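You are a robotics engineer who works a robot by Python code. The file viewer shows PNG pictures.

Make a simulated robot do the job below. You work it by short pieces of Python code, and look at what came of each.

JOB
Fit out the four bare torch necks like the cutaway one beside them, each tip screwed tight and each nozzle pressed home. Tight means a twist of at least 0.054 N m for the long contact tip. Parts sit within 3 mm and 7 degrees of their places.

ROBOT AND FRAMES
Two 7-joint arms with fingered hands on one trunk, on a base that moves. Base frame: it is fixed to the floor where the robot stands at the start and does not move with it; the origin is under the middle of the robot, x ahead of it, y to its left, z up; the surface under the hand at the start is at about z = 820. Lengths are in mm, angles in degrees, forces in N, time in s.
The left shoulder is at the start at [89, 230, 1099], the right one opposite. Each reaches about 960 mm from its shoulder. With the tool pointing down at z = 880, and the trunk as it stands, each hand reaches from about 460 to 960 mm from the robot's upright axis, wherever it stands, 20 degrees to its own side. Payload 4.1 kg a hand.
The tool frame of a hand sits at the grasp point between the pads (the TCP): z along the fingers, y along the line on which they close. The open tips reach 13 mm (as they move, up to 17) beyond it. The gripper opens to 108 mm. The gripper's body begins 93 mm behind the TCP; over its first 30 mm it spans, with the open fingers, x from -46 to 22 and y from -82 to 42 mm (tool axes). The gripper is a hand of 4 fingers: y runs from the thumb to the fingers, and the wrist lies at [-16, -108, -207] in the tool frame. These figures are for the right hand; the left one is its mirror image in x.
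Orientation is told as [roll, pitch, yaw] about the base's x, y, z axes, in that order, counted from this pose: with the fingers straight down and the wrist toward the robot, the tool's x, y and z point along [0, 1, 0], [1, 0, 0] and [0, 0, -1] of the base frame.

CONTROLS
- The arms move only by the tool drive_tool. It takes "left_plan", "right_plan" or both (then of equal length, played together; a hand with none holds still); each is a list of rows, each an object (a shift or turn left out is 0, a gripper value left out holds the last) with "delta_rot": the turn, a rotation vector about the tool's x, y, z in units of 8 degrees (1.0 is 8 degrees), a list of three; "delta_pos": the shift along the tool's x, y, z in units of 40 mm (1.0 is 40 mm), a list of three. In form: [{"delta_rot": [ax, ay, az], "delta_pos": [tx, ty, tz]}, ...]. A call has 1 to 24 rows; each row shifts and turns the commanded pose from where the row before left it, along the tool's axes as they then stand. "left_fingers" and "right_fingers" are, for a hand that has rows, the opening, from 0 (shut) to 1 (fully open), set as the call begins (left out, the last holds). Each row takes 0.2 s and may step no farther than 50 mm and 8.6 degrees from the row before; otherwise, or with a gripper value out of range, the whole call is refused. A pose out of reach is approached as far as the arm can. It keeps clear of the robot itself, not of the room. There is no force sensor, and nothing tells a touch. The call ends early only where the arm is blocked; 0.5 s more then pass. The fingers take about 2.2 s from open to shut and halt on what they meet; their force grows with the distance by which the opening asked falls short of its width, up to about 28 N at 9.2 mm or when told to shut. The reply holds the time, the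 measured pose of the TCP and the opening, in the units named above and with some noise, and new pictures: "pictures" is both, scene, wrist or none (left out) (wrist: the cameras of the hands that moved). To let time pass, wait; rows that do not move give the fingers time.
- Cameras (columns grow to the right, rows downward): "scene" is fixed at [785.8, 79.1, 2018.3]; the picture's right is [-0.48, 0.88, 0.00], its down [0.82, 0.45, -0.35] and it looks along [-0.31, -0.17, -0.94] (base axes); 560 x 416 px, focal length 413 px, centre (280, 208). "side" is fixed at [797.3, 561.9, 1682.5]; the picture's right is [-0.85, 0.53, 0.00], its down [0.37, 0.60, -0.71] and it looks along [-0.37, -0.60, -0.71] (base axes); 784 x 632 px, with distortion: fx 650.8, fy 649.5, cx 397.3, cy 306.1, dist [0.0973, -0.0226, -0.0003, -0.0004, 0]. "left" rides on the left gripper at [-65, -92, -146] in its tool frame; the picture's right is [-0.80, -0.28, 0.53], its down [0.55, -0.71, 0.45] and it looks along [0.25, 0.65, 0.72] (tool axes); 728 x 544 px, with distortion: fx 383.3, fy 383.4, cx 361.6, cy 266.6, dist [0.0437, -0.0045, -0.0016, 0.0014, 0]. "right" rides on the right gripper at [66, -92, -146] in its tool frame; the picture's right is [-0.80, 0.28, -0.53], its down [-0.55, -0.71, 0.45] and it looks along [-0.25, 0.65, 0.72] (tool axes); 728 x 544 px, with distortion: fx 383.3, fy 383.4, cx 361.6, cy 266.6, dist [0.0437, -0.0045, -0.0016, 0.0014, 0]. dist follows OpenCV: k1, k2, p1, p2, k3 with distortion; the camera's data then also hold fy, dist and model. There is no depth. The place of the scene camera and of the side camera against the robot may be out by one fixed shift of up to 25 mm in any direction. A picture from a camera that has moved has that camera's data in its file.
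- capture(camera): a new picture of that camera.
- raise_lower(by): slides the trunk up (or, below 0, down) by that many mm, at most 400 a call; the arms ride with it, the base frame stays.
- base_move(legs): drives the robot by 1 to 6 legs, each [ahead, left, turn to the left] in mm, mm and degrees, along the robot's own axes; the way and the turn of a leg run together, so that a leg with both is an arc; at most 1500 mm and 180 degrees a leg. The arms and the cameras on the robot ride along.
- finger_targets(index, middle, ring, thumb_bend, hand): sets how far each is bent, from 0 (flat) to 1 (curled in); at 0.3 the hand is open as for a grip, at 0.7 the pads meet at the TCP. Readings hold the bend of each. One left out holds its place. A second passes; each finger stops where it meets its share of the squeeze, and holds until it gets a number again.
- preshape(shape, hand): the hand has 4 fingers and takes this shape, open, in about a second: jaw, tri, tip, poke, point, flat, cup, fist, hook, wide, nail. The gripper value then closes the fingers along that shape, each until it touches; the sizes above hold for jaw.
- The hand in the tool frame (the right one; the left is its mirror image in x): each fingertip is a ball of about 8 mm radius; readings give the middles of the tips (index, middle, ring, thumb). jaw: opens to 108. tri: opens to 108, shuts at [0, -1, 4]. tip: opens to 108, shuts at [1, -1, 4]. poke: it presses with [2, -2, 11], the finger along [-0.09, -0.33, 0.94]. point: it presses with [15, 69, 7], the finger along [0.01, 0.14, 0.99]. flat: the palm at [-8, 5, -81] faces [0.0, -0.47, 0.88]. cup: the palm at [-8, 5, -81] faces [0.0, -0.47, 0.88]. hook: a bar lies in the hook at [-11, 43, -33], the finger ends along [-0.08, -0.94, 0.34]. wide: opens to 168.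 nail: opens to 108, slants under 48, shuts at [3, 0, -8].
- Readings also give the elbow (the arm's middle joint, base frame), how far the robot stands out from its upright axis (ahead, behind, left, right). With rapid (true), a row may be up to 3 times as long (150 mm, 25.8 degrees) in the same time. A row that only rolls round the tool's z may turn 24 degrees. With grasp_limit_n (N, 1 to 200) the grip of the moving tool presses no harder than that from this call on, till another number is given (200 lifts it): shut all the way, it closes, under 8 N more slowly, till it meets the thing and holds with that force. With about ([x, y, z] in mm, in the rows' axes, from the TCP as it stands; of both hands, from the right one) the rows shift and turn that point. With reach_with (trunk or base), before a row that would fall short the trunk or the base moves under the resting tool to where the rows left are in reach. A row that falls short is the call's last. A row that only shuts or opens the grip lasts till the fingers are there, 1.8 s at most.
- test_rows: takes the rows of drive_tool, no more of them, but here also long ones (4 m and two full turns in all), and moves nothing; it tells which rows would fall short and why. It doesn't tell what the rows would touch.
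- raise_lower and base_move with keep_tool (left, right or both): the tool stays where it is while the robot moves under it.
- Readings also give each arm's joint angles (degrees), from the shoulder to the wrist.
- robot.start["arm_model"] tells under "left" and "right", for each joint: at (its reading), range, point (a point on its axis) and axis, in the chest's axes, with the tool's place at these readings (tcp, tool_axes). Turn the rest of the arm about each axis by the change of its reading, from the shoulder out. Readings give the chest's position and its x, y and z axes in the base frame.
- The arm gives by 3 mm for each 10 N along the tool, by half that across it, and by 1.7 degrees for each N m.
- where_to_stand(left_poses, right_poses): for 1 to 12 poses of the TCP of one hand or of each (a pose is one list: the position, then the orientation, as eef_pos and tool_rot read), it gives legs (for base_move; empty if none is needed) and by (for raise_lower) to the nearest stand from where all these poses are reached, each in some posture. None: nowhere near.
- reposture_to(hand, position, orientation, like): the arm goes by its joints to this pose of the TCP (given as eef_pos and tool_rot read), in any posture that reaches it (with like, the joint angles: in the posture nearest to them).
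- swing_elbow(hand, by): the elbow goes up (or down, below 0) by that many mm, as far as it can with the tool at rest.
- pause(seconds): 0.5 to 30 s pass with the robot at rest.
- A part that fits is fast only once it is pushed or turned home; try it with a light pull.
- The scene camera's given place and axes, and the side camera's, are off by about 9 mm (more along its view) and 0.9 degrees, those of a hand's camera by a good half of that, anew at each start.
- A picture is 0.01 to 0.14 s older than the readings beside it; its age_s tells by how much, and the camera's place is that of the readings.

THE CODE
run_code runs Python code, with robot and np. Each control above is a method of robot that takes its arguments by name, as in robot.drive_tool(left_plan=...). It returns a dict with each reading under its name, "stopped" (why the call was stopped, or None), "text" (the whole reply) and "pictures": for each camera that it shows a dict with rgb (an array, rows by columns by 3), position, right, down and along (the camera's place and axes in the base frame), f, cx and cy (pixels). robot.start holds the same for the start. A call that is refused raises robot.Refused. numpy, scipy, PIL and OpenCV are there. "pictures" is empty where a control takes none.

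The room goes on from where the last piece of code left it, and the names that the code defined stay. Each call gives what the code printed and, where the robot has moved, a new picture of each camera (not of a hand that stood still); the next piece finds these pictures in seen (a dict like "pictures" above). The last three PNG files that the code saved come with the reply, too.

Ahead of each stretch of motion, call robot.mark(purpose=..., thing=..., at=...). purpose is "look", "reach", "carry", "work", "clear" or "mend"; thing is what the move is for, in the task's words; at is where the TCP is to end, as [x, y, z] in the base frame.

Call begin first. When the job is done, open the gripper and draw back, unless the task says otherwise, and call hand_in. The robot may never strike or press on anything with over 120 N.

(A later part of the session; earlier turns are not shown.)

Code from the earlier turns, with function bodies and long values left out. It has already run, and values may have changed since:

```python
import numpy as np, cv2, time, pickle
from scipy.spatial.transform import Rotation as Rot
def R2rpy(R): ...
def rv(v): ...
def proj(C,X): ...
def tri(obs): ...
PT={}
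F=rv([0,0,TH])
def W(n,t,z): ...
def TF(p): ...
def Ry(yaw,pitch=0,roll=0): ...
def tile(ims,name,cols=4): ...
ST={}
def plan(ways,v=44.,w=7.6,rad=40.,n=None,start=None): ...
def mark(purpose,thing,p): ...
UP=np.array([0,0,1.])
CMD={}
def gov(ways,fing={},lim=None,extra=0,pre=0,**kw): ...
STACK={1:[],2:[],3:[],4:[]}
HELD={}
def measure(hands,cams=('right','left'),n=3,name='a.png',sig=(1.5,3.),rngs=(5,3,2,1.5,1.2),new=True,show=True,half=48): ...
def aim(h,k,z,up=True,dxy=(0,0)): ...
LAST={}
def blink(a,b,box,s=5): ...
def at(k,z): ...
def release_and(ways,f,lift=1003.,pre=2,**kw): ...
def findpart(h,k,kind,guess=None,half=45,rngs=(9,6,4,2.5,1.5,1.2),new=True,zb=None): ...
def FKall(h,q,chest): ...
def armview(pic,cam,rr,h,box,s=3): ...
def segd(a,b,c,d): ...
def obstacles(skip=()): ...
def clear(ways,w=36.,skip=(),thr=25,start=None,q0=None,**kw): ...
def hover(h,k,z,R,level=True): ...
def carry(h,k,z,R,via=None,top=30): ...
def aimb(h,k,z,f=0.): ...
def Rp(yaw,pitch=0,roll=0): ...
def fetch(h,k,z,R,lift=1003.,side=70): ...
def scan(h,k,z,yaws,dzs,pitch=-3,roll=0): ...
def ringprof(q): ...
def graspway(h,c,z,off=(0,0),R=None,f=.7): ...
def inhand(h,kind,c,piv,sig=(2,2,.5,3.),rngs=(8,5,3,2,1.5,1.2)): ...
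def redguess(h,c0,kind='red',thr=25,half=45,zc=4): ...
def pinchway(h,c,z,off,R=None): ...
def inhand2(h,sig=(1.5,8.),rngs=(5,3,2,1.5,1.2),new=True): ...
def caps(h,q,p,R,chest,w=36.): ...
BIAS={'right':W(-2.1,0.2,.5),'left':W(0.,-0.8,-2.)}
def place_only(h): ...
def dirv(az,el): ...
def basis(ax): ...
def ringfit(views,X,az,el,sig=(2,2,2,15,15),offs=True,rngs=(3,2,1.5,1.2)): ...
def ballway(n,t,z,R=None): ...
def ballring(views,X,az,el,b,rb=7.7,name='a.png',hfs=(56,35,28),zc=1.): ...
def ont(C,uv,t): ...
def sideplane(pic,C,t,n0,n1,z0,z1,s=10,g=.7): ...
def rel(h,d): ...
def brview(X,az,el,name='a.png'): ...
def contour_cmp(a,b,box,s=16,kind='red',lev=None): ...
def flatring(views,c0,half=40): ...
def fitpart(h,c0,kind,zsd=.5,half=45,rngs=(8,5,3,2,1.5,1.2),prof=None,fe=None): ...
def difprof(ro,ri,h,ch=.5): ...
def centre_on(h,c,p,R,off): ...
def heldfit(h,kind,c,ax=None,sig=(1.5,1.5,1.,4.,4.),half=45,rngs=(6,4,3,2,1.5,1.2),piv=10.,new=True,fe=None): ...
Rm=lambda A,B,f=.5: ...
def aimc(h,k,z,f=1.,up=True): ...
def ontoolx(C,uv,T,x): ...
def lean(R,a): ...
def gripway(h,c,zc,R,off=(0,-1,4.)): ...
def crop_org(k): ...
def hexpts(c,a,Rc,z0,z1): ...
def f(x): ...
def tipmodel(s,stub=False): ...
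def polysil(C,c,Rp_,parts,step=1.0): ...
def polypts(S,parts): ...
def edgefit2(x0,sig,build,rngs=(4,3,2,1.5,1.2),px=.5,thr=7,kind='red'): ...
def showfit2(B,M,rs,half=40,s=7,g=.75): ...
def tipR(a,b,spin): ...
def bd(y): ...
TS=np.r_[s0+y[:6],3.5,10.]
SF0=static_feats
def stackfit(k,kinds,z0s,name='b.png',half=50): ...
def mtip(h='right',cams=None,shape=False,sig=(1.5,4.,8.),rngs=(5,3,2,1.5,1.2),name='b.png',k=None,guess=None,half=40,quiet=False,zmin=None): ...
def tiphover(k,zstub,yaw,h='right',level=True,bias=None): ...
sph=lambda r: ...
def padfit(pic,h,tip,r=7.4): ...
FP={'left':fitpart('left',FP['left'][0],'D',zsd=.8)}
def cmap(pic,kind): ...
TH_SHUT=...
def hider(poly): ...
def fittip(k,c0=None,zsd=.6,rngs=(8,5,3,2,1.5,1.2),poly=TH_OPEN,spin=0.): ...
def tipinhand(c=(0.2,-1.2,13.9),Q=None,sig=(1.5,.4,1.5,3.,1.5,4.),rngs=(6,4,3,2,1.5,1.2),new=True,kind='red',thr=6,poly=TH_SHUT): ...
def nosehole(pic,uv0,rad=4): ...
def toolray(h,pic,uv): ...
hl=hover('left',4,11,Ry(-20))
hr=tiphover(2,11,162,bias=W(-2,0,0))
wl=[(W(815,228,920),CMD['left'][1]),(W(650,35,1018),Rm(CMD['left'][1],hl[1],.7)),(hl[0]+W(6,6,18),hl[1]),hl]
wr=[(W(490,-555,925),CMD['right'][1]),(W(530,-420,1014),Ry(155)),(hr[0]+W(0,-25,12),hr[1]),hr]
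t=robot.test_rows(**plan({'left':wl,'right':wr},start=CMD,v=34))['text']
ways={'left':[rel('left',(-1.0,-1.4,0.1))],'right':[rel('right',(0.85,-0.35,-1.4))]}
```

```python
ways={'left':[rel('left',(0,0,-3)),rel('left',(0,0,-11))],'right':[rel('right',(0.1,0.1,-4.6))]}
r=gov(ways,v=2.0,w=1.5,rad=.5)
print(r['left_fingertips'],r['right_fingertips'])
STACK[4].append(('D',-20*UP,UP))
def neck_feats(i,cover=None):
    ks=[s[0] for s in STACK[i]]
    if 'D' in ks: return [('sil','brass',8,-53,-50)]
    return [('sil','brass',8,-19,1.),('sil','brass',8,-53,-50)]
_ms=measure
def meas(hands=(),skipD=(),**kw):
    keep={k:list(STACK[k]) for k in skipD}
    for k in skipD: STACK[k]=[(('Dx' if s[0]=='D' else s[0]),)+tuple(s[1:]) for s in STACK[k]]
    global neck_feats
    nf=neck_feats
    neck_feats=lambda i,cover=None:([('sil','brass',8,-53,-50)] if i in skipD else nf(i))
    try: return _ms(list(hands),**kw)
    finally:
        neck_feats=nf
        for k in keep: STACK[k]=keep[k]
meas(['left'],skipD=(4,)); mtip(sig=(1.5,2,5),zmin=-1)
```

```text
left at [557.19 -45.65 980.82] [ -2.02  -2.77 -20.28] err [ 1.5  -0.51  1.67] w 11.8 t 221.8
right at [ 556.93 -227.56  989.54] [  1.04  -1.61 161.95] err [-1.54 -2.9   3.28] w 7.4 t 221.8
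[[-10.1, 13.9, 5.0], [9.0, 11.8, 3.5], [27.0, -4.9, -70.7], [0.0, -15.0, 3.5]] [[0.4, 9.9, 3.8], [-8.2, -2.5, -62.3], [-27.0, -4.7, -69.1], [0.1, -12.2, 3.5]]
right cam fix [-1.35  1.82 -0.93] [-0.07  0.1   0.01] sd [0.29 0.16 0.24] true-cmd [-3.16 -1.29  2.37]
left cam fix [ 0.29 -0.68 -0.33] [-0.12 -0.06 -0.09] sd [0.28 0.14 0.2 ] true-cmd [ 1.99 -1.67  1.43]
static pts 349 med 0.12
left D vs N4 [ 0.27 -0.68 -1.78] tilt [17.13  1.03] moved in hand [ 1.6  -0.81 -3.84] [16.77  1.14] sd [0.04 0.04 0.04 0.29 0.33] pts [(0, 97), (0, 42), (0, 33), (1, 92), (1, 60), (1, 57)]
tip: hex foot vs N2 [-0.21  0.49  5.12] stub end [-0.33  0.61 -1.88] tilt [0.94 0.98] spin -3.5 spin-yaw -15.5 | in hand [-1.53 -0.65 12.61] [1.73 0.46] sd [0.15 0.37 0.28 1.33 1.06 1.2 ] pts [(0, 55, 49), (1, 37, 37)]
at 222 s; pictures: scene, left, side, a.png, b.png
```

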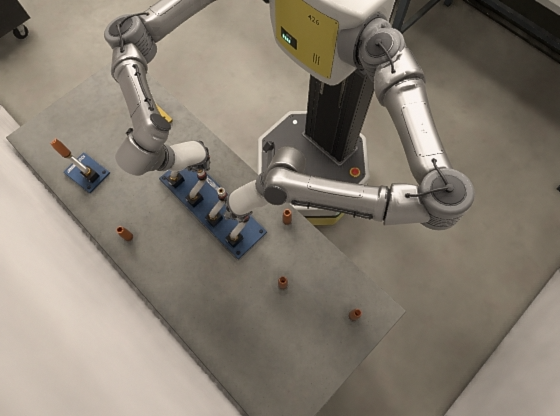

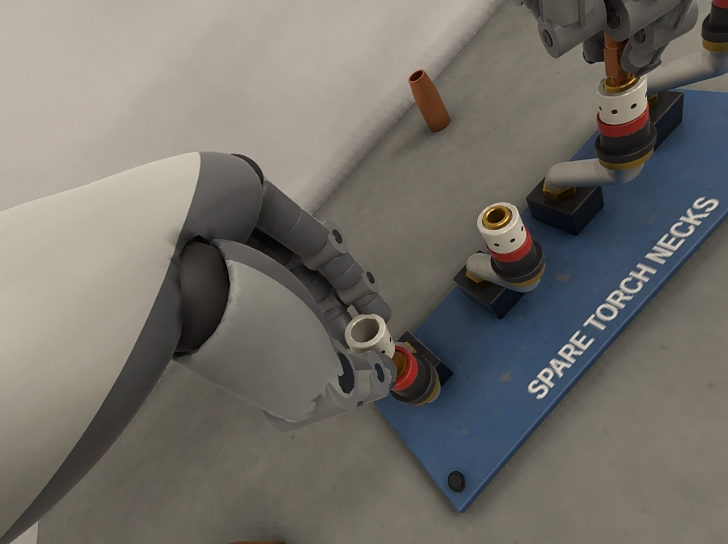

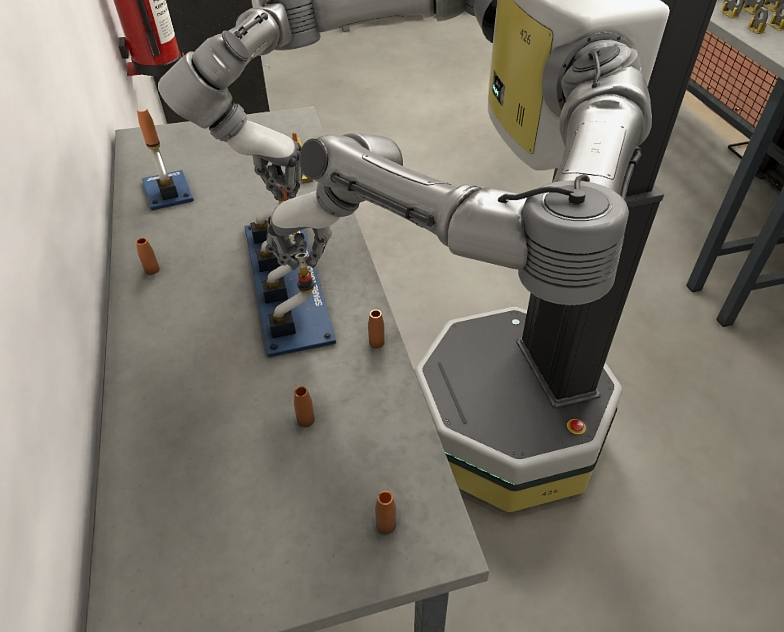

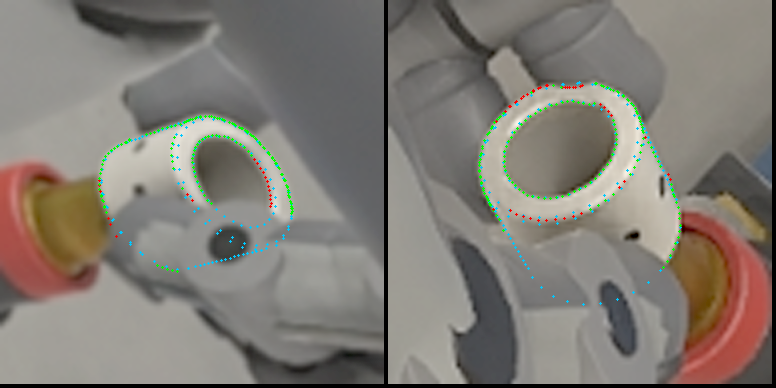

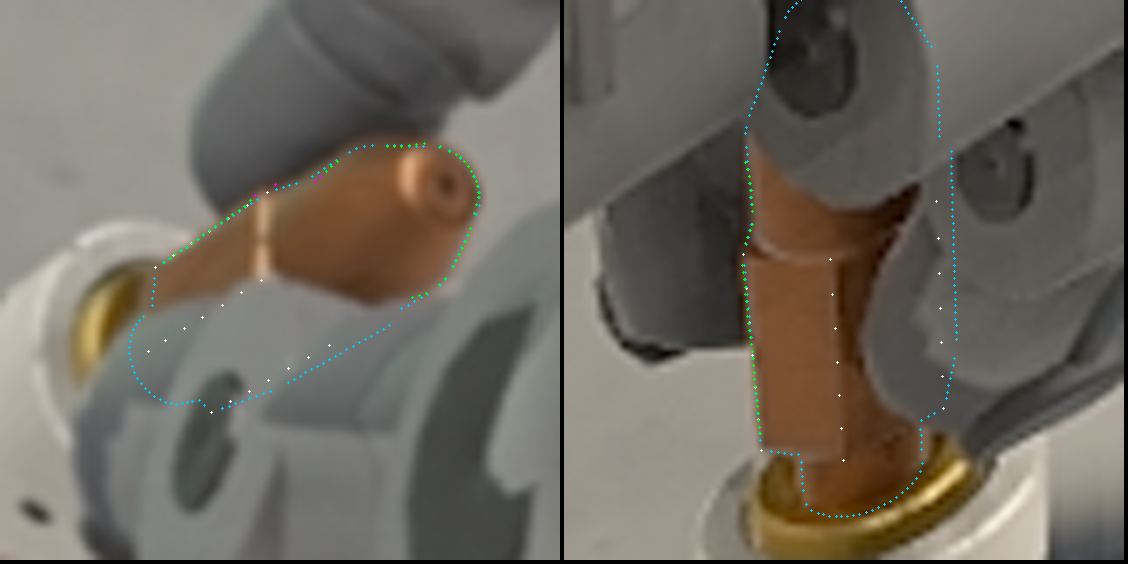

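```python
def rotway(h,c,Q,d=(0,0,0)):
    p,R=CMD[h]; e=LAST['TT'][h][0]-p if h in LAST['TT'] else 0*p
    return (c+Q@(p+e-c)-e+W(*d),Q@R)
cD,aD=HELD['left']['now']
Qf=Rot.align_vectors([UP],[aD])[0]
wl=[rel('left',(0,0,4.0)),rotway('left',cD,Rot.from_rotvec(Qf.as_rotvec()*.75).as_matrix(),(0,-0.4,5.0))]
OFFT=np.array([0.1,-0.8,3.5])
def screwpose(k,yaw,z,bias=None,off=None):
    R=Ry(yaw); off=OFFT if off is None else off
    p=PT['N%d'%k]-R@np.r_[off[:2],0]-(BT if bias is None else bias); p[2]=z
    return (p,R)
BT=W(-2.4,-0.6,0.6)
z0=CMD['right'][0][2]; print(z0,TF(screwpose(2,162,z0)[0]-CMD['right'][0]))
wr=[screwpose(2,y_,z0) for y_ in(155,140,120)]
clear({'left':wl,'right':wr},v=3,w=4.)
t=robot.test_rows(**plan({'left':wl,'right':wr},start=CMD,v=3,w=4.,rad=.5))['text']; print(t[:200])
```

```text
986.258341144963 [-0.62  0.29  0.  ]
8 rows; end q {'left': [62.0, 81.0, -66.0, 118.0, -109.0, 38.0, -134.0], 'right': [73.0, 38.0, -58.0, 101.0, 109.0, -74.0, -46.0]} near: {('left', 'thumb2', 'N4'): (2, 0), ('left', 'idx2', 'N4'): (2, 0), ('left', 'mid2', 'N4'): (1, 0), ('right', 'thumb2', 'N2'): (8, 7), ('right', 'idx2', 'N2'): (6, 7)}
every row is in reach
left fingertips at the last pose, as now bent (base frame): [[526.0, -215.0, 982.0], [536.0, -199.0, 978.0], [535.0, -155.0, 1043.0], [509.0, -190.0, 977.0]]
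right fingertips at
at 222 s; pictures: scene, side
```

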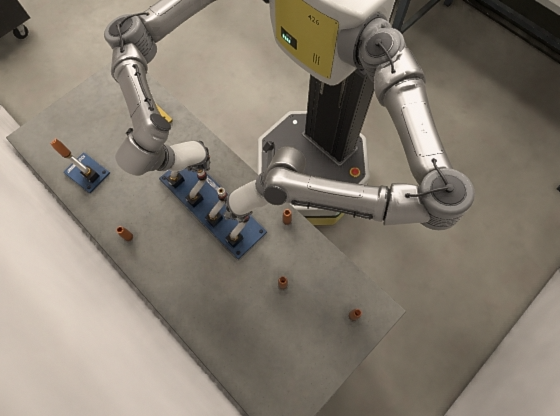

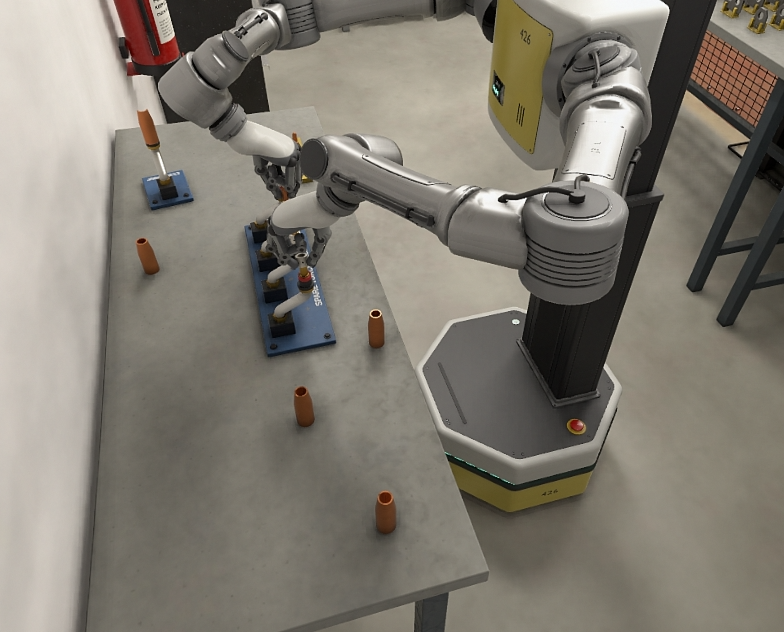

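```python
mark('work','contact tip on neck 2; diffuser on neck 4',wr[-1][0])
r=gov({'left':wl,'right':wr},v=3,w=4.,rad=.5)
print(r['left_fingertips'],r['right_fingertips'])
meas(['left'],skipD=(4,),sig=(2,6)); mtip(sig=(1.5,2,10),zmin=-1)
```

```text
left at [555.75 -42.18 982.06] [-14.    -7.86 -19.32] err [ 0.22  0.74 -2.  ] w 11.7 t 224.7
right at [ 555.81 -224.99  988.86] [  0.08  -0.15 120.06] err [-2.45 -1.02  2.6 ] w 8.2 t 224.7
[[-9.9, 13.5, 5.0], [9.5, 12.1, 4.6], [27.0, -4.9, -70.7], [0.0, -15.0, 3.5]] [[0.4, 9.9, 3.8], [-9.0, -2.3, -62.7], [-26.9, -4.4, -70.9], [0.1, -12.2, 3.5]]
right cam fix [-0.41  0.9  -1.63] [ 0.05  0.05 -0.19] sd [0.26 0.24 0.41] true-cmd [-2.63 -0.02  1.06]
left cam fix [ 0.65 -0.68 -0.4 ] [-0.12 -0.03 -0.03] sd [0.27 0.14 0.22] true-cmd [ 0.94 -0.3  -2.32]
static pts 376 med 0.13
left D vs N4 [-0.25 -0.23 -1.3 ] tilt [-0.22 -2.07] moved in hand [-0.11  0.58  0.92] [-4.66 -2.41] sd [0.25 0.14 0.32 0.38 0.43] pts [(0, 3), (1, 84), (1, 59), (1, 47)]
tip: hex foot vs N2 [0.35 0.94 3.88] stub end [ 0.35  1.02 -3.12] tilt [0.7  0.01] spin -48.8 spin-yaw -18.7 | in hand [-0.6  -0.83 12.58] [ 0.43 -0.39] sd [0.34 0.81 0.96 1.53 0.49 4.16] pts [(0, 55, 55)]
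at 225 s; pictures: scene, right, left, side, a.png, b.png
```

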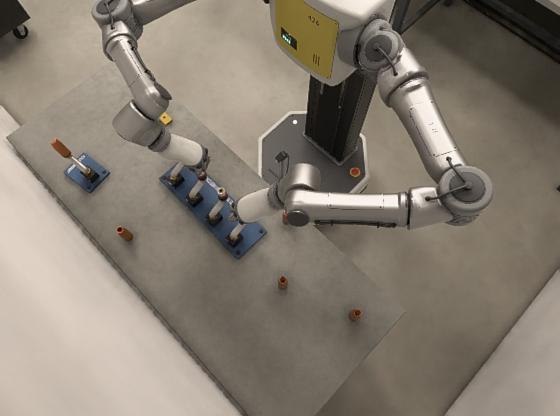

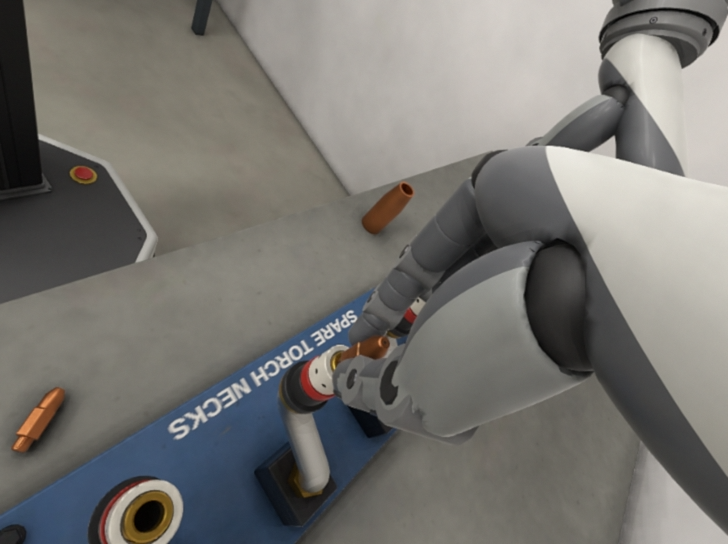

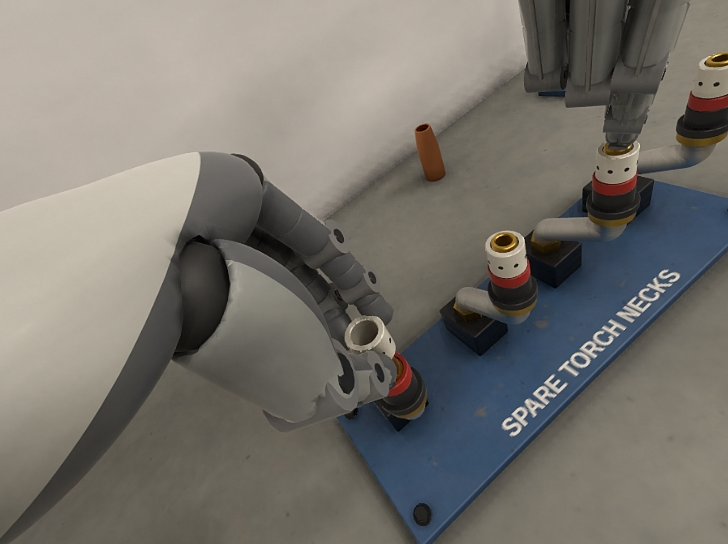

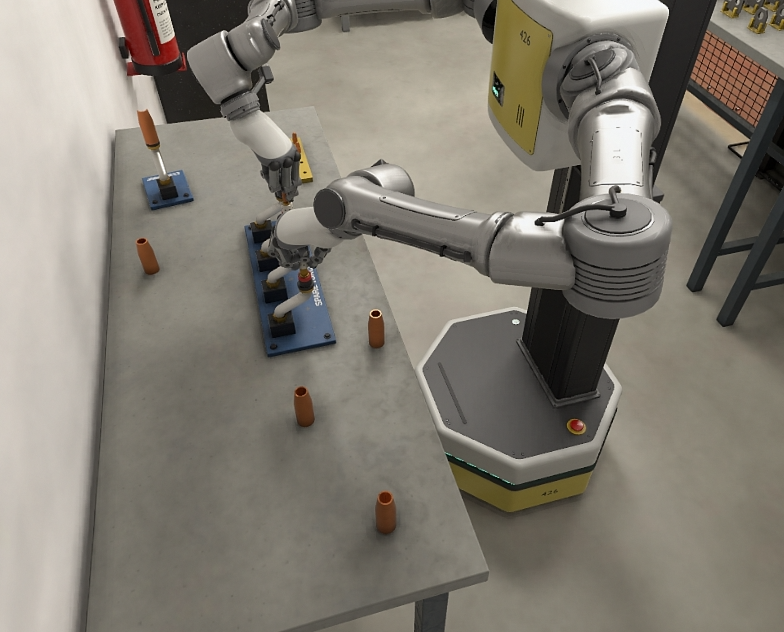

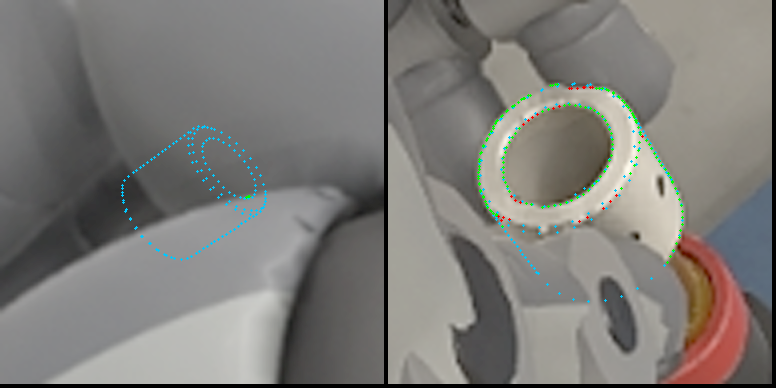

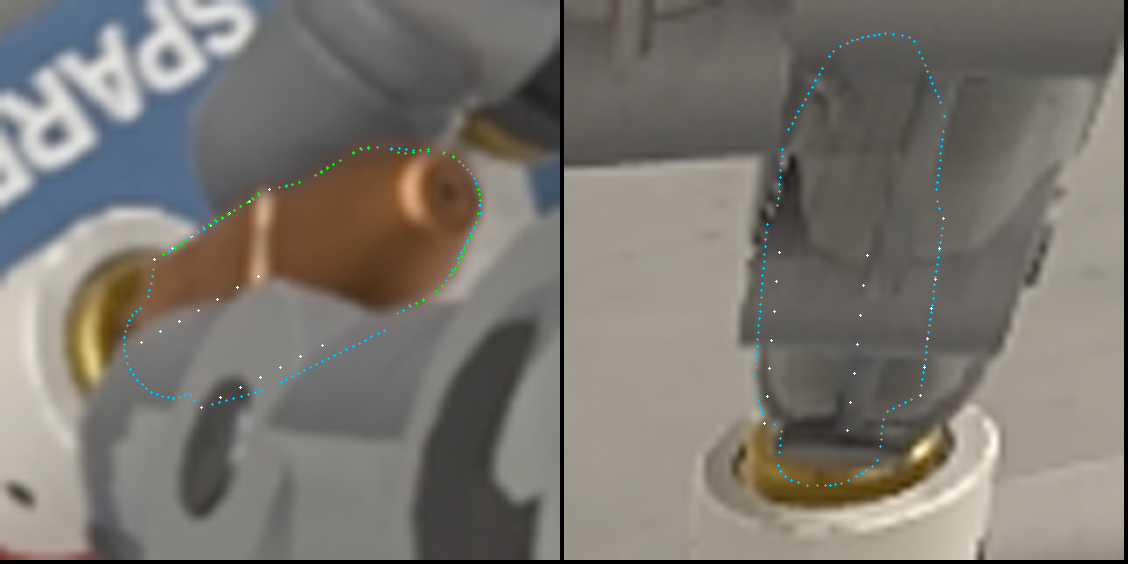

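```python
def mscrew(k,zf,spin,cams=None,name='b.png',rngs=(5,3,2,1.5,1.2),poly=TH_SHUT,ssig=10.,zsig=1.5,kind='red',thr=7):
    P,Cs,TT=LAST['P'],LAST['Cs'],LAST['TT']; cams=cams or list(P); N_=PT['N%d'%k]
    def pose_(y): return N_+UP*(zf+y[2])+W(y[0],y[1],0),tipR(y[3],y[4],spin+y[5])
    def bd(y):
        c,Q=pose_(y); return [(P[c_],Cs[c_],c,Q,tipmodel(TS,False),dict(kind=kind,thr=thr,**({'hide':hider(poly)} if c_=='right' and poly is not None else {}))) for c_ in cams]
    y,sd,M,rs=edgefit2(np.zeros(6),[.25,.25,zsig,1.,1.,ssig],bd,rngs=rngs); c,Q=pose_(y); p,R=TT['right']; yaw=R2rpy(F.T@R)[2]
    print('N%d tip: foot z %.2f'%(k,zf+y[2]),'xy',y[:2],'tilt',y[3:5],'spin %.1f'%(spin+y[5]),'flat-yaw %.1f'%((spin+y[5]-yaw)%60-30),'| foot in tool',R.T@(c-p),'sd z %.2f spin %.1f'%(sd[2],sd[5]),[(m[0],len(r),int((np.abs(r)<.5).sum())) for m,r in zip(M,rs)])
    if name: tile(showfit2(bd(y),M,rs,half=40,s=7),name,3)
    return zf+y[2],spin+y[5]
zf,sp=mscrew(2,4.,-48.,name=None)
wl=[aim('left',4,-12,up=False)]
wr=[screwpose(2,y_,z0-dz) for y_,dz in((100,.5),(80,1.),(60,1.5))]
r=gov({'left':wl,'right':wr},v=2.5,w=7,rad=.5)
print(r['left_fingertips'],r['right_fingertips'])
meas(['left'],skipD=(4,),sig=(2,4)); zf,sp=mscrew(2,zf-1,sp-60)
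```

```text
N2 tip: foot z 4.59 xy [ 0.16 -0.  ] tilt [0.02 0.34] spin -47.4 flat-yaw -17.3 | foot in tool [ 0.03 -1.55 11.86] sd z 0.51 spin 3.7 [(0, 53, 53)]
left at [556.44 -42.26 972.2 ] [-14.    -7.9  -19.37] err [ 0.65  0.43 -1.16] w 11.3 t 227.4
right at [ 557.32 -223.74  988.18] [ 0.37 -0.2  59.96] err [-1.74  0.33  3.42] w 8.2 t 227.4
[[-8.9, 13.8, 4.7], [9.1, 11.6, 5.1], [27.0, -4.9, -70.7], [0.0, -15.0, 3.5]] [[1.3, 8.6, 4.1], [-9.0, -2.3, -62.7], [-26.9, -4.4, -70.9], [0.5, -13.2, 3.2]]
right cam fix [ 0.04 -0.27 -1.25] [ 0.05 -0.01  0.14] sd [0.31 0.22 0.26] true-cmd [-1.79  0.43  2.23]
left cam fix [ 0.2  -0.17 -0.48] [-0.13  0.03  0.02] sd [0.27 0.14 0.22] true-cmd [ 0.8  -0.02 -1.66]
static pts 453 med 0.12
left D vs N4 [ -0.    -0.09 -11.86] tilt [-2.42 -0.6 ] moved in hand [-0.15  0.19  0.61] [-2.18  1.45] sd [0.05 0.04 0.05 0.31 0.3 ] pts [(0, 115), (0, 57), (0, 33), (1, 81), (1, 58), (1, 51)]
N2 tip: foot z 4.53 xy [0.03 0.03] tilt [0.36 0.7 ] spin -105.2 flat-yaw -15.3 | foot in tool [ 0.03 -2.   11.59] sd z 0.07 spin 2.7 [(0, 53, 53), (1, 66, 59)]
at 227 s; pictures: scene, right, left, side, a.png, b.png
```

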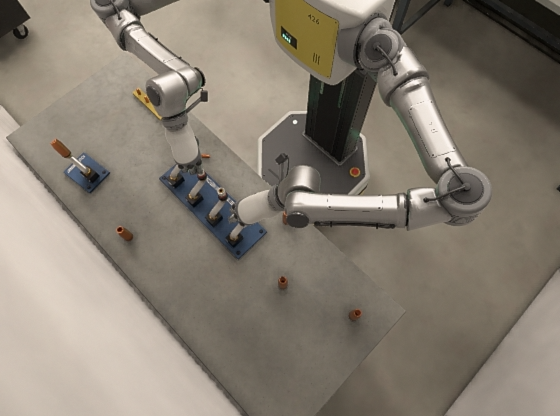

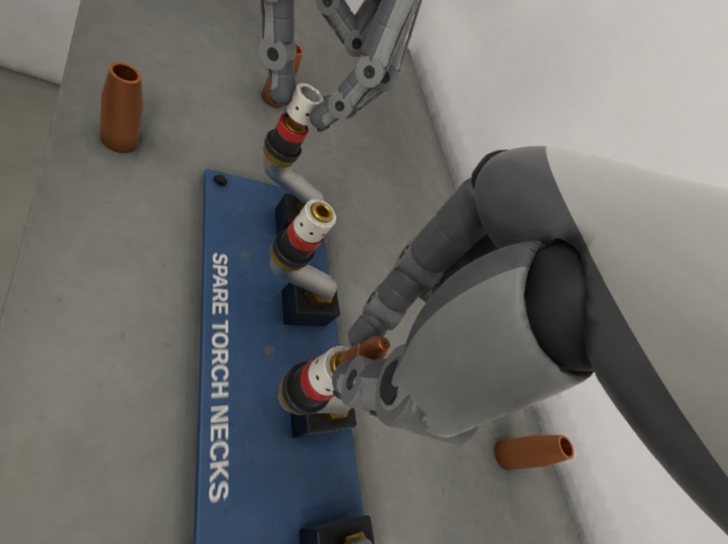

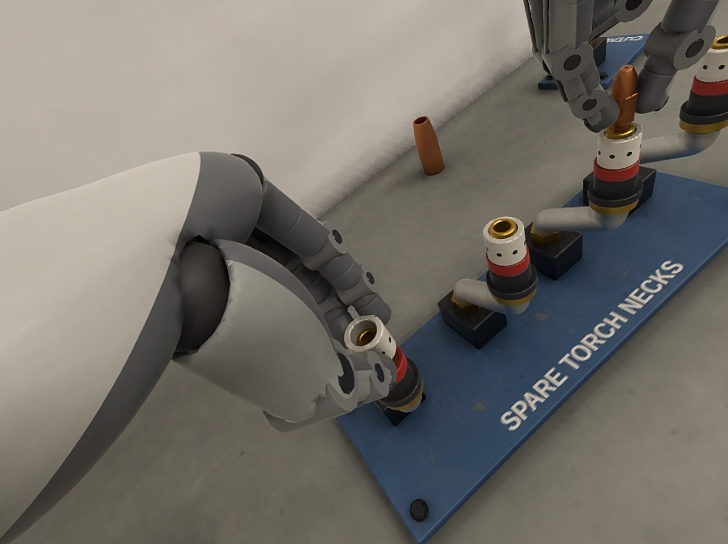

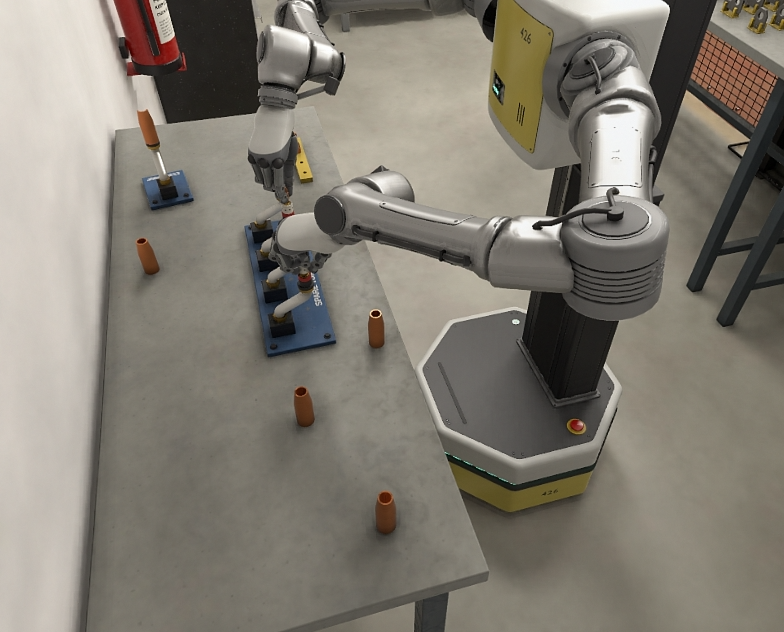

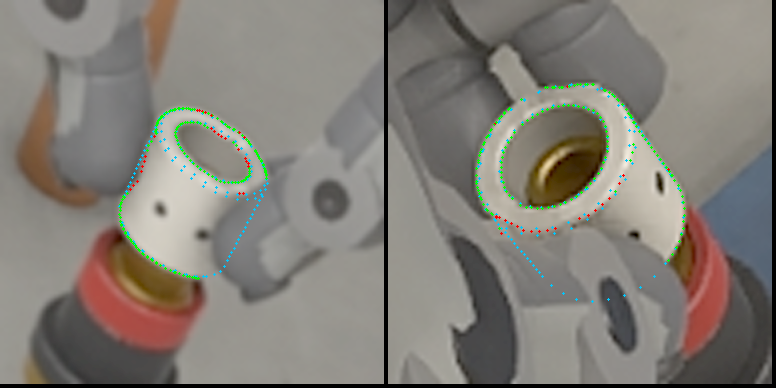

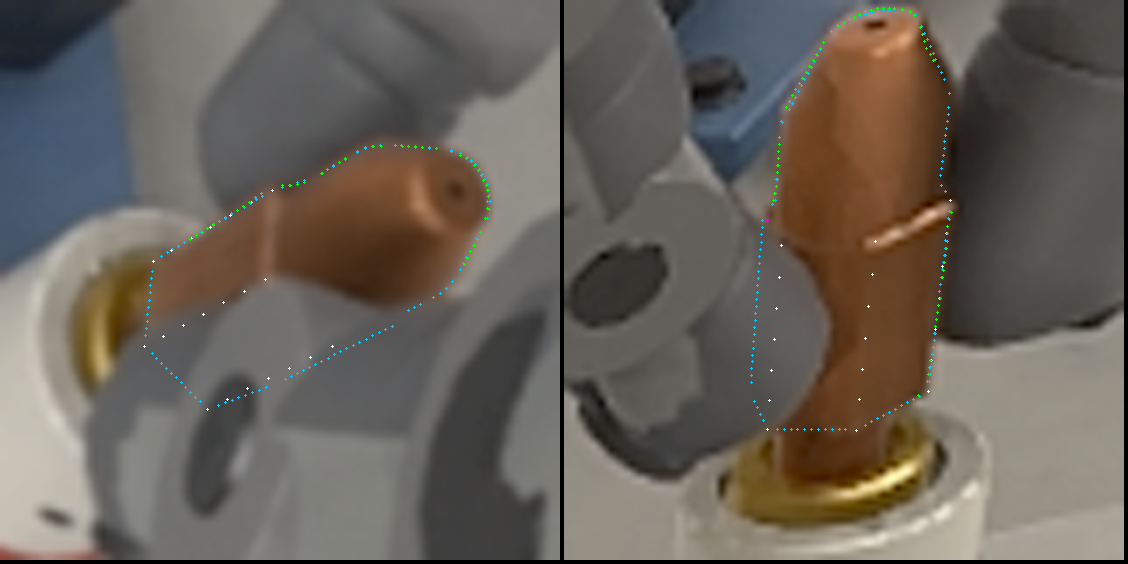

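```python
z1=CMD['right'][0][2]; BT=W(-2.1,0.2,0.6)
wl=[aim('left',4,-20.4,up=False)]
wr=[screwpose(2,y_,z1) for y_ in(40,20,0,-12)]
clear({'left':wl,'right':wr},v=2.5,w=7,rad=.5)
t=robot.test_rows(**plan({'left':wl,'right':wr},start=CMD,v=2.5,w=7,rad=.5))['text']; print(t[:200])
if t.startswith('every'):
    r=gov({'left':wl,'right':wr},v=2.5,w=7,rad=.5)
    print(r['left_fingertips'],r['right_fingertips'])
    meas(['left'],skipD=(4,),sig=(2,4)); zf,sp=mscrew(2,zf-.4,sp-72)
```

```text
11 rows; end q {'left': [60.0, 80.0, -66.0, 118.0, -112.0, 36.0, -133.0], 'right': [69.0, 27.0, -68.0, 123.0, 41.0, -114.0, 107.0]} near: {('left', 'thumb2', 'N4'): (-5, 8), ('left', 'idx2', 'N4'): (-5, 10), ('left', 'mid2', 'N4'): (-4, 6), ('right', 'thumb2', 'N2'): (6, 10), ('right', 'idx2', 'N2'): (7, 4)}
every row is in reach
left fingertips at the last pose, as now bent (base frame): [[527.0, -214.0, 962.0], [537.0, -199.0, 958.0], [536.0, -155.0, 1024.0], [510.0, -190.0, 958.0]]
right fingertips at 
left at [556.26 -42.27 962.86] [-14.11  -7.87 -19.29] err [ 0.47  0.33 -1.97] w 12.1 t 230.3
right at [ 557.81 -224.16  987.65] [  0.38  -0.06 -12.17] err [-1.23  1.62  2.89] w 7.2 t 230.3
[[-8.9, 13.8, 4.7], [8.3, 11.5, 4.4], [27.0, -4.9, -70.7], [0.0, -15.0, 3.5]] [[1.0, 11.0, 5.0], [-9.0, -2.3, -62.7], [-26.9, -4.4, -70.9], [0.2, -11.9, 3.0]]
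right cam fix [-0.58 -1.43 -1.16] [-0.05 -0.04  0.11] sd [0.31 0.21 0.2 ] true-cmd [-1.55  0.22  1.85]
left cam fix [ 0.9  -0.13 -0.65] [-0.14 -0.05 -0.02] sd [0.25 0.13 0.2 ] true-cmd [ 1.5  -0.18 -2.48]
static pts 424 med 0.14
left D vs N4 [ -0.2    0.26 -19.74] tilt [-0.34 -1.61] moved in hand [-0.28 -0.79 -1.58] [ 2.18 -1.  ] sd [0.31 0.17 0.4  0.41 0.42] pts [(1, 74), (1, 45), (1, 43)]
N2 tip: foot z 4.54 xy [0.32 0.32] tilt [ 0.19 -0.75] spin -175.9 flat-yaw -13.9 | foot in tool [ 0.27 -1.11 11.21] sd z 0.11 spin 1.1 [(0, 57, 54), (1, 71, 68)]
at 230 s; pictures: scene, right, left, side, a.png, b.png
```

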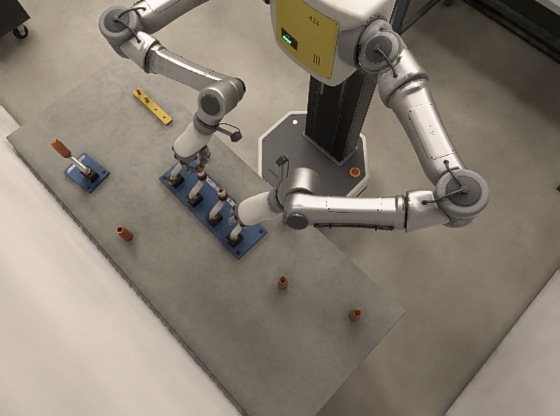

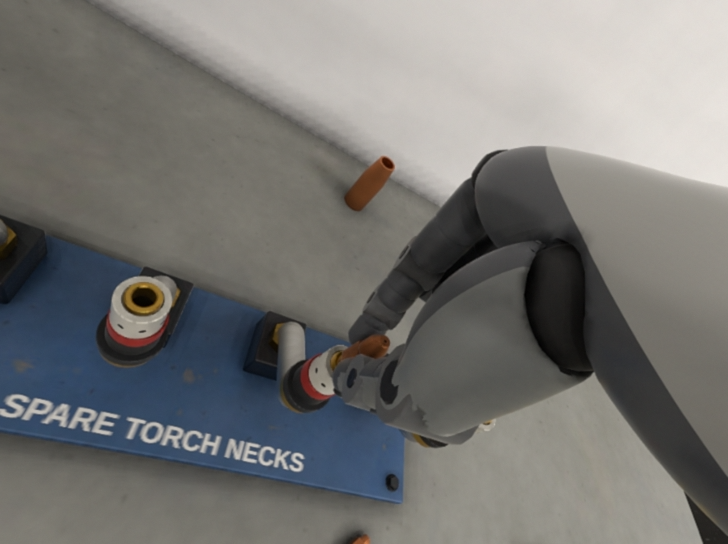

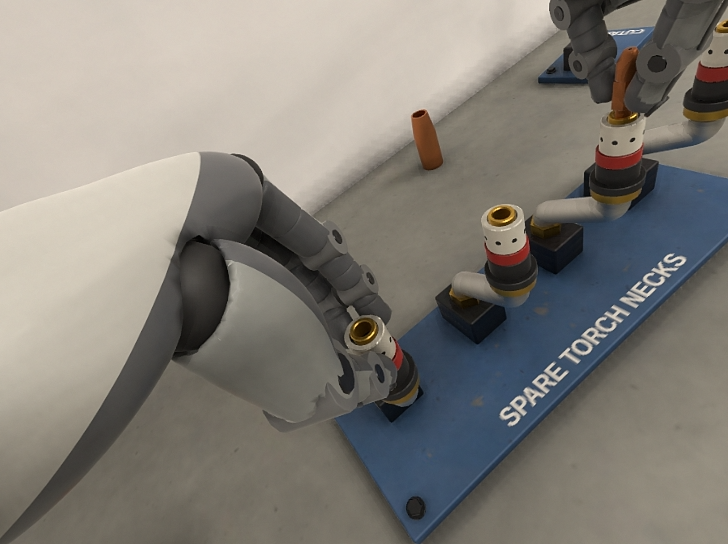

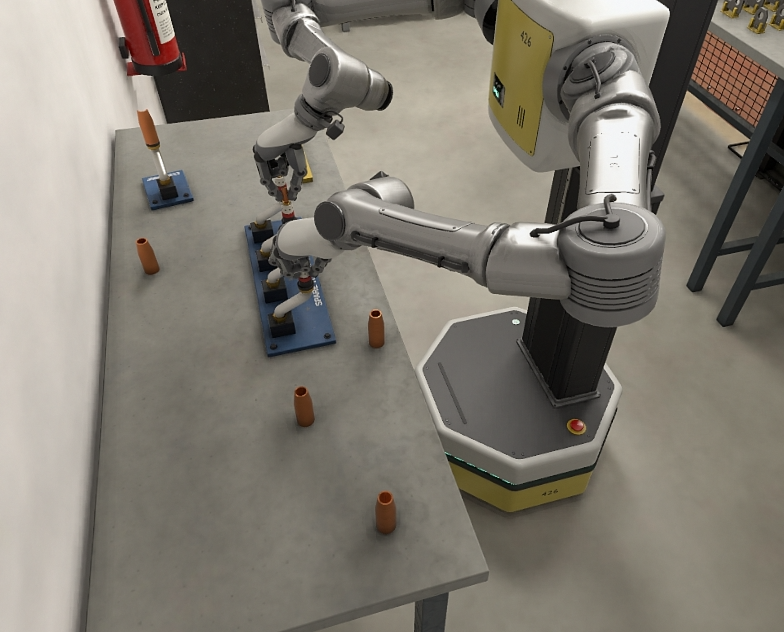

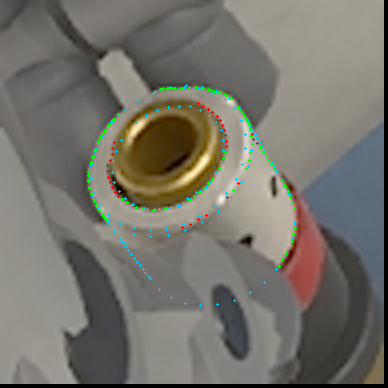

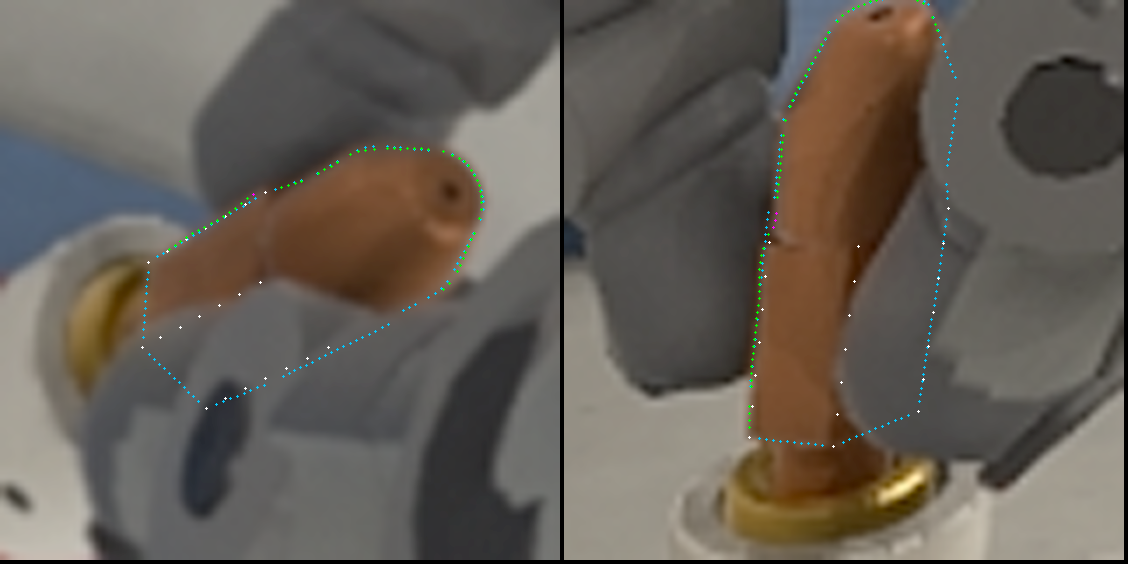

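```python
def nose3d(k,z):
    P,Cs=LAST['P'],LAST['Cs']; X=PT['N%d'%k]+UP*z; obs=[]
    for c in P:
        uv,s_=nosehole(P[c],proj(Cs[c],X),2); obs.append((Cs[c],uv))
    Y=tri(obs); print('nose',TF(Y-PT['N%d'%k]),'-> foot %.2f'%(Y[2]-PT['N%d'%k][2]-TS[5]),'res',[np.round(proj(C,Y)-uv,2) for C,uv in obs]); return Y
nose3d(2,zf+TS[5]); HIST=[dict(LAST)]
mark('work','contact tip on neck 2: light pull',CMD['right'][0]+UP*3.5)
r=gov({'right':[rel('right',(0,0,3.5))],'left':[CMD['left']]},fing={'left':.33},v=1.5,extra=2)
print(r['left_fingertips'],r['right_fingertips'])
meas(['left'],skipD=(4,),sig=(2,4)); zf,sp=mscrew(2,zf+.5,sp); nose3d(2,zf+TS[5]); HIST.append(dict(LAST))
```

```text
nose [-0.01  0.15 32.34] -> foot 4.74 res [array([0.01, 0.05]), array([-0.05, -0.  ])]
right at [ 557.68 -224.97  988.85] [  0.08  -0.08 -12.05] err [-1.36  0.8   0.59] w 6.7 t 232.6
left at [556.36 -41.42 962.1 ] [-14.04  -7.91 -19.33] err [ 0.57  1.18 -2.73] w 35.7 t 232.6
[[-8.3, 26.7, 4.9], [8.9, 24.2, 3.5], [26.7, -8.0, -59.4], [2.2, -25.4, 3.7]] [[1.0, 11.0, 5.0], [-9.0, -2.3, -62.7], [-26.9, -4.4, -70.9], [0.2, -11.9, 3.0]]
right cam fix [-0.25 -0.45 -0.76] [ 0.03 -0.04 -0.  ] sd [0.3  0.22 0.19] true-cmd [-1.5   0.44 -0.17]
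left cam fix [ 0.69 -0.94 -0.51] [-0.12 -0.04  0.01] sd [0.28 0.15 0.22] true-cmd [ 1.38 -0.04 -3.12]
static pts 388 med 0.12
left D vs N4 [ -0.67   0.46 -19.31] tilt [-0.   -1.29] moved in hand [-0.34 -0.2  -1.06] [0.27 0.37] sd [0.22 0.1  0.3  0.27 0.33] pts [(1, 115), (1, 41), (1, 38)]
N2 tip: foot z 4.42 xy [0.24 0.2 ] tilt [ 0.5 -0.5] spin -176.4 flat-yaw -14.4 | foot in tool [-0.04 -1.17 12.81] sd z 0.11 spin 1.2 [(0, 50, 47), (1, 70, 61)]
nose [-0.37  0.16 32.55] -> foot 4.94 res [array([0.02, 0.19]), array([-0.19, -0.01])]
at 233 s; pictures: scene, left, side, a.png, b.png
```

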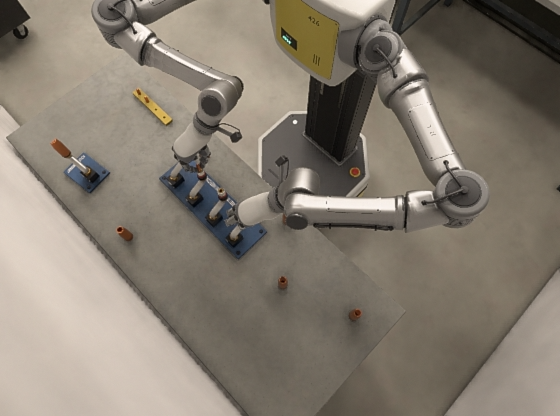

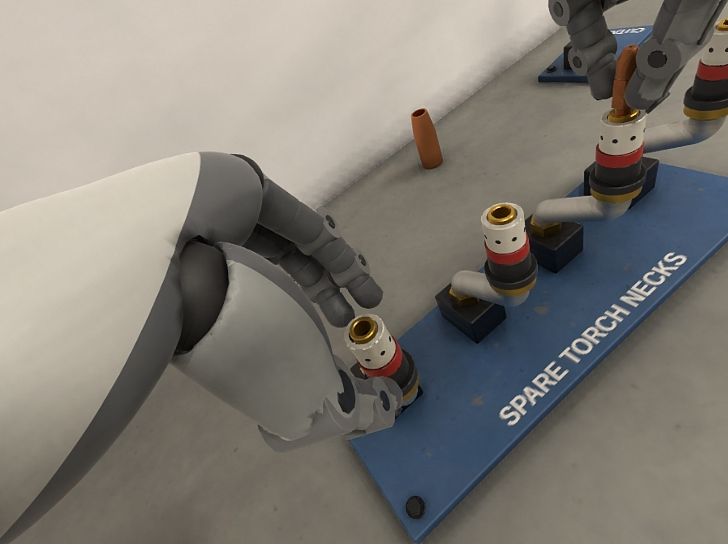

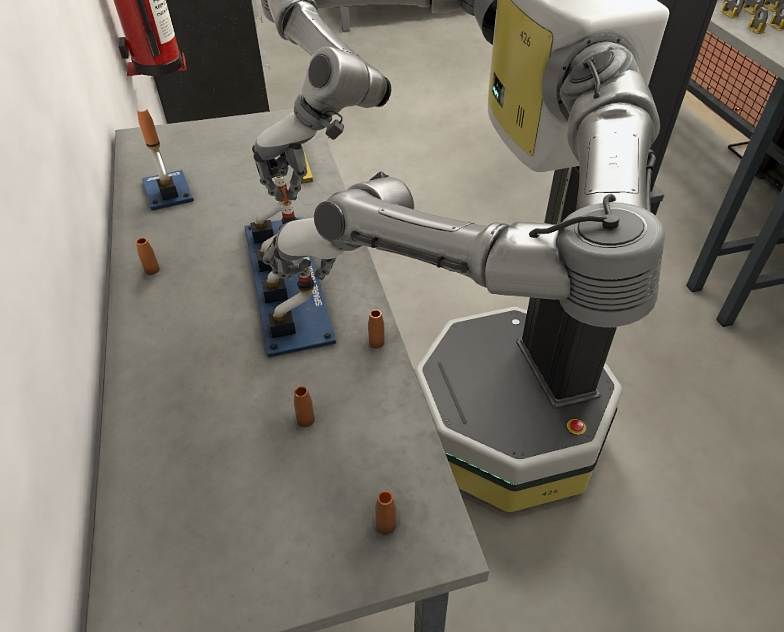

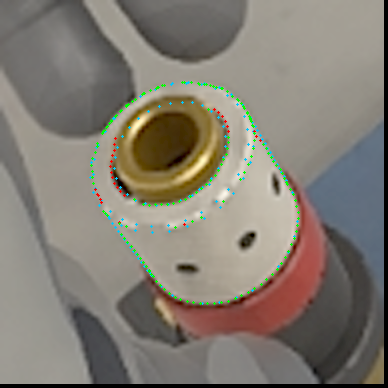

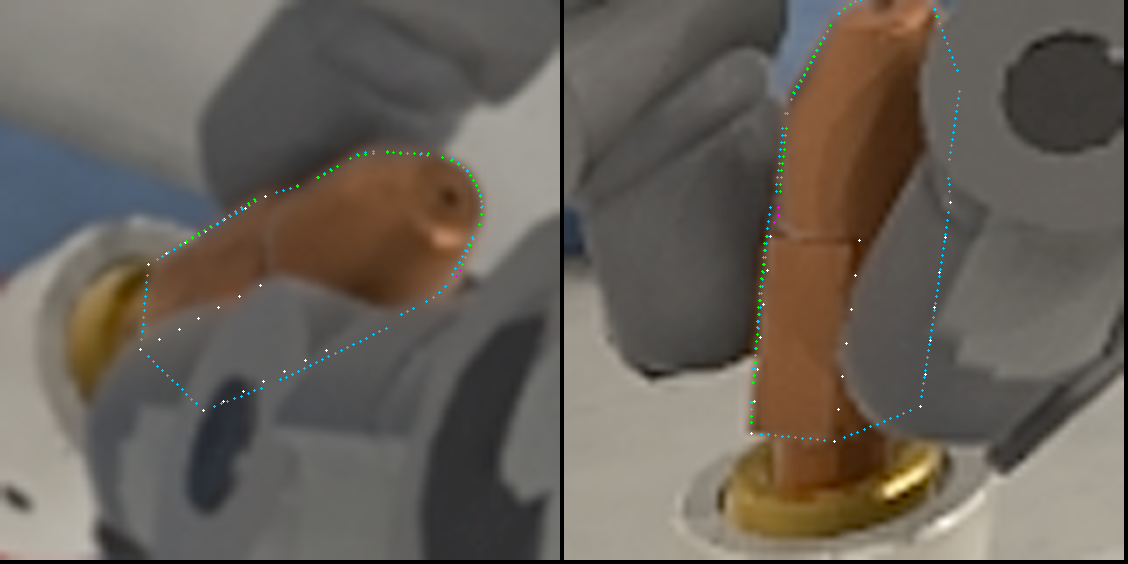

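```python
HELD.pop('left')
r=gov({'right':[rel('right',(0,0,2.5))]},v=1.5,extra=1)
print(r['right_fingertips'])
meas([]); zf,sp=mscrew(2,zf+.7,sp); nose3d(2,zf+TS[5]); HIST.append(dict(LAST))
```

```text
right at [ 557.42 -225.17  989.13] [  0.09  -0.01 -12.05] err [-1.61  0.61 -1.63] w 6.6 t 233.3
[[1.0, 11.0, 5.0], [-9.0, -2.3, -62.7], [-26.9, -4.4, -70.9], [0.2, -11.9, 3.0]]
right cam fix [-0.02 -0.64 -1.01] [ 0.05 -0.01  0.04] sd [0.3  0.19 0.17] true-cmd [-1.54  0.14 -2.69]
left cam fix [ 1.27 -1.31 -0.57] [-0.06  0.04 -0.02] sd [0.26 0.12 0.19] true-cmd [ 1.83 -0.18 -3.67]
static pts 452 med 0.15
N2 tip: foot z 4.34 xy [0.32 0.29] tilt [ 0.55 -0.55] spin -177.6 flat-yaw -15.5 | foot in tool [ 0.36 -1.11 12.88] sd z 0.11 spin 1.2 [(0, 55, 53), (1, 69, 58)]
nose [-0.43  0.31 32.55] -> foot 4.94 res [array([0.08, 0.7 ]), array([-0.71, -0.03])]
at 233 s; pictures: scene, side, b.png
```

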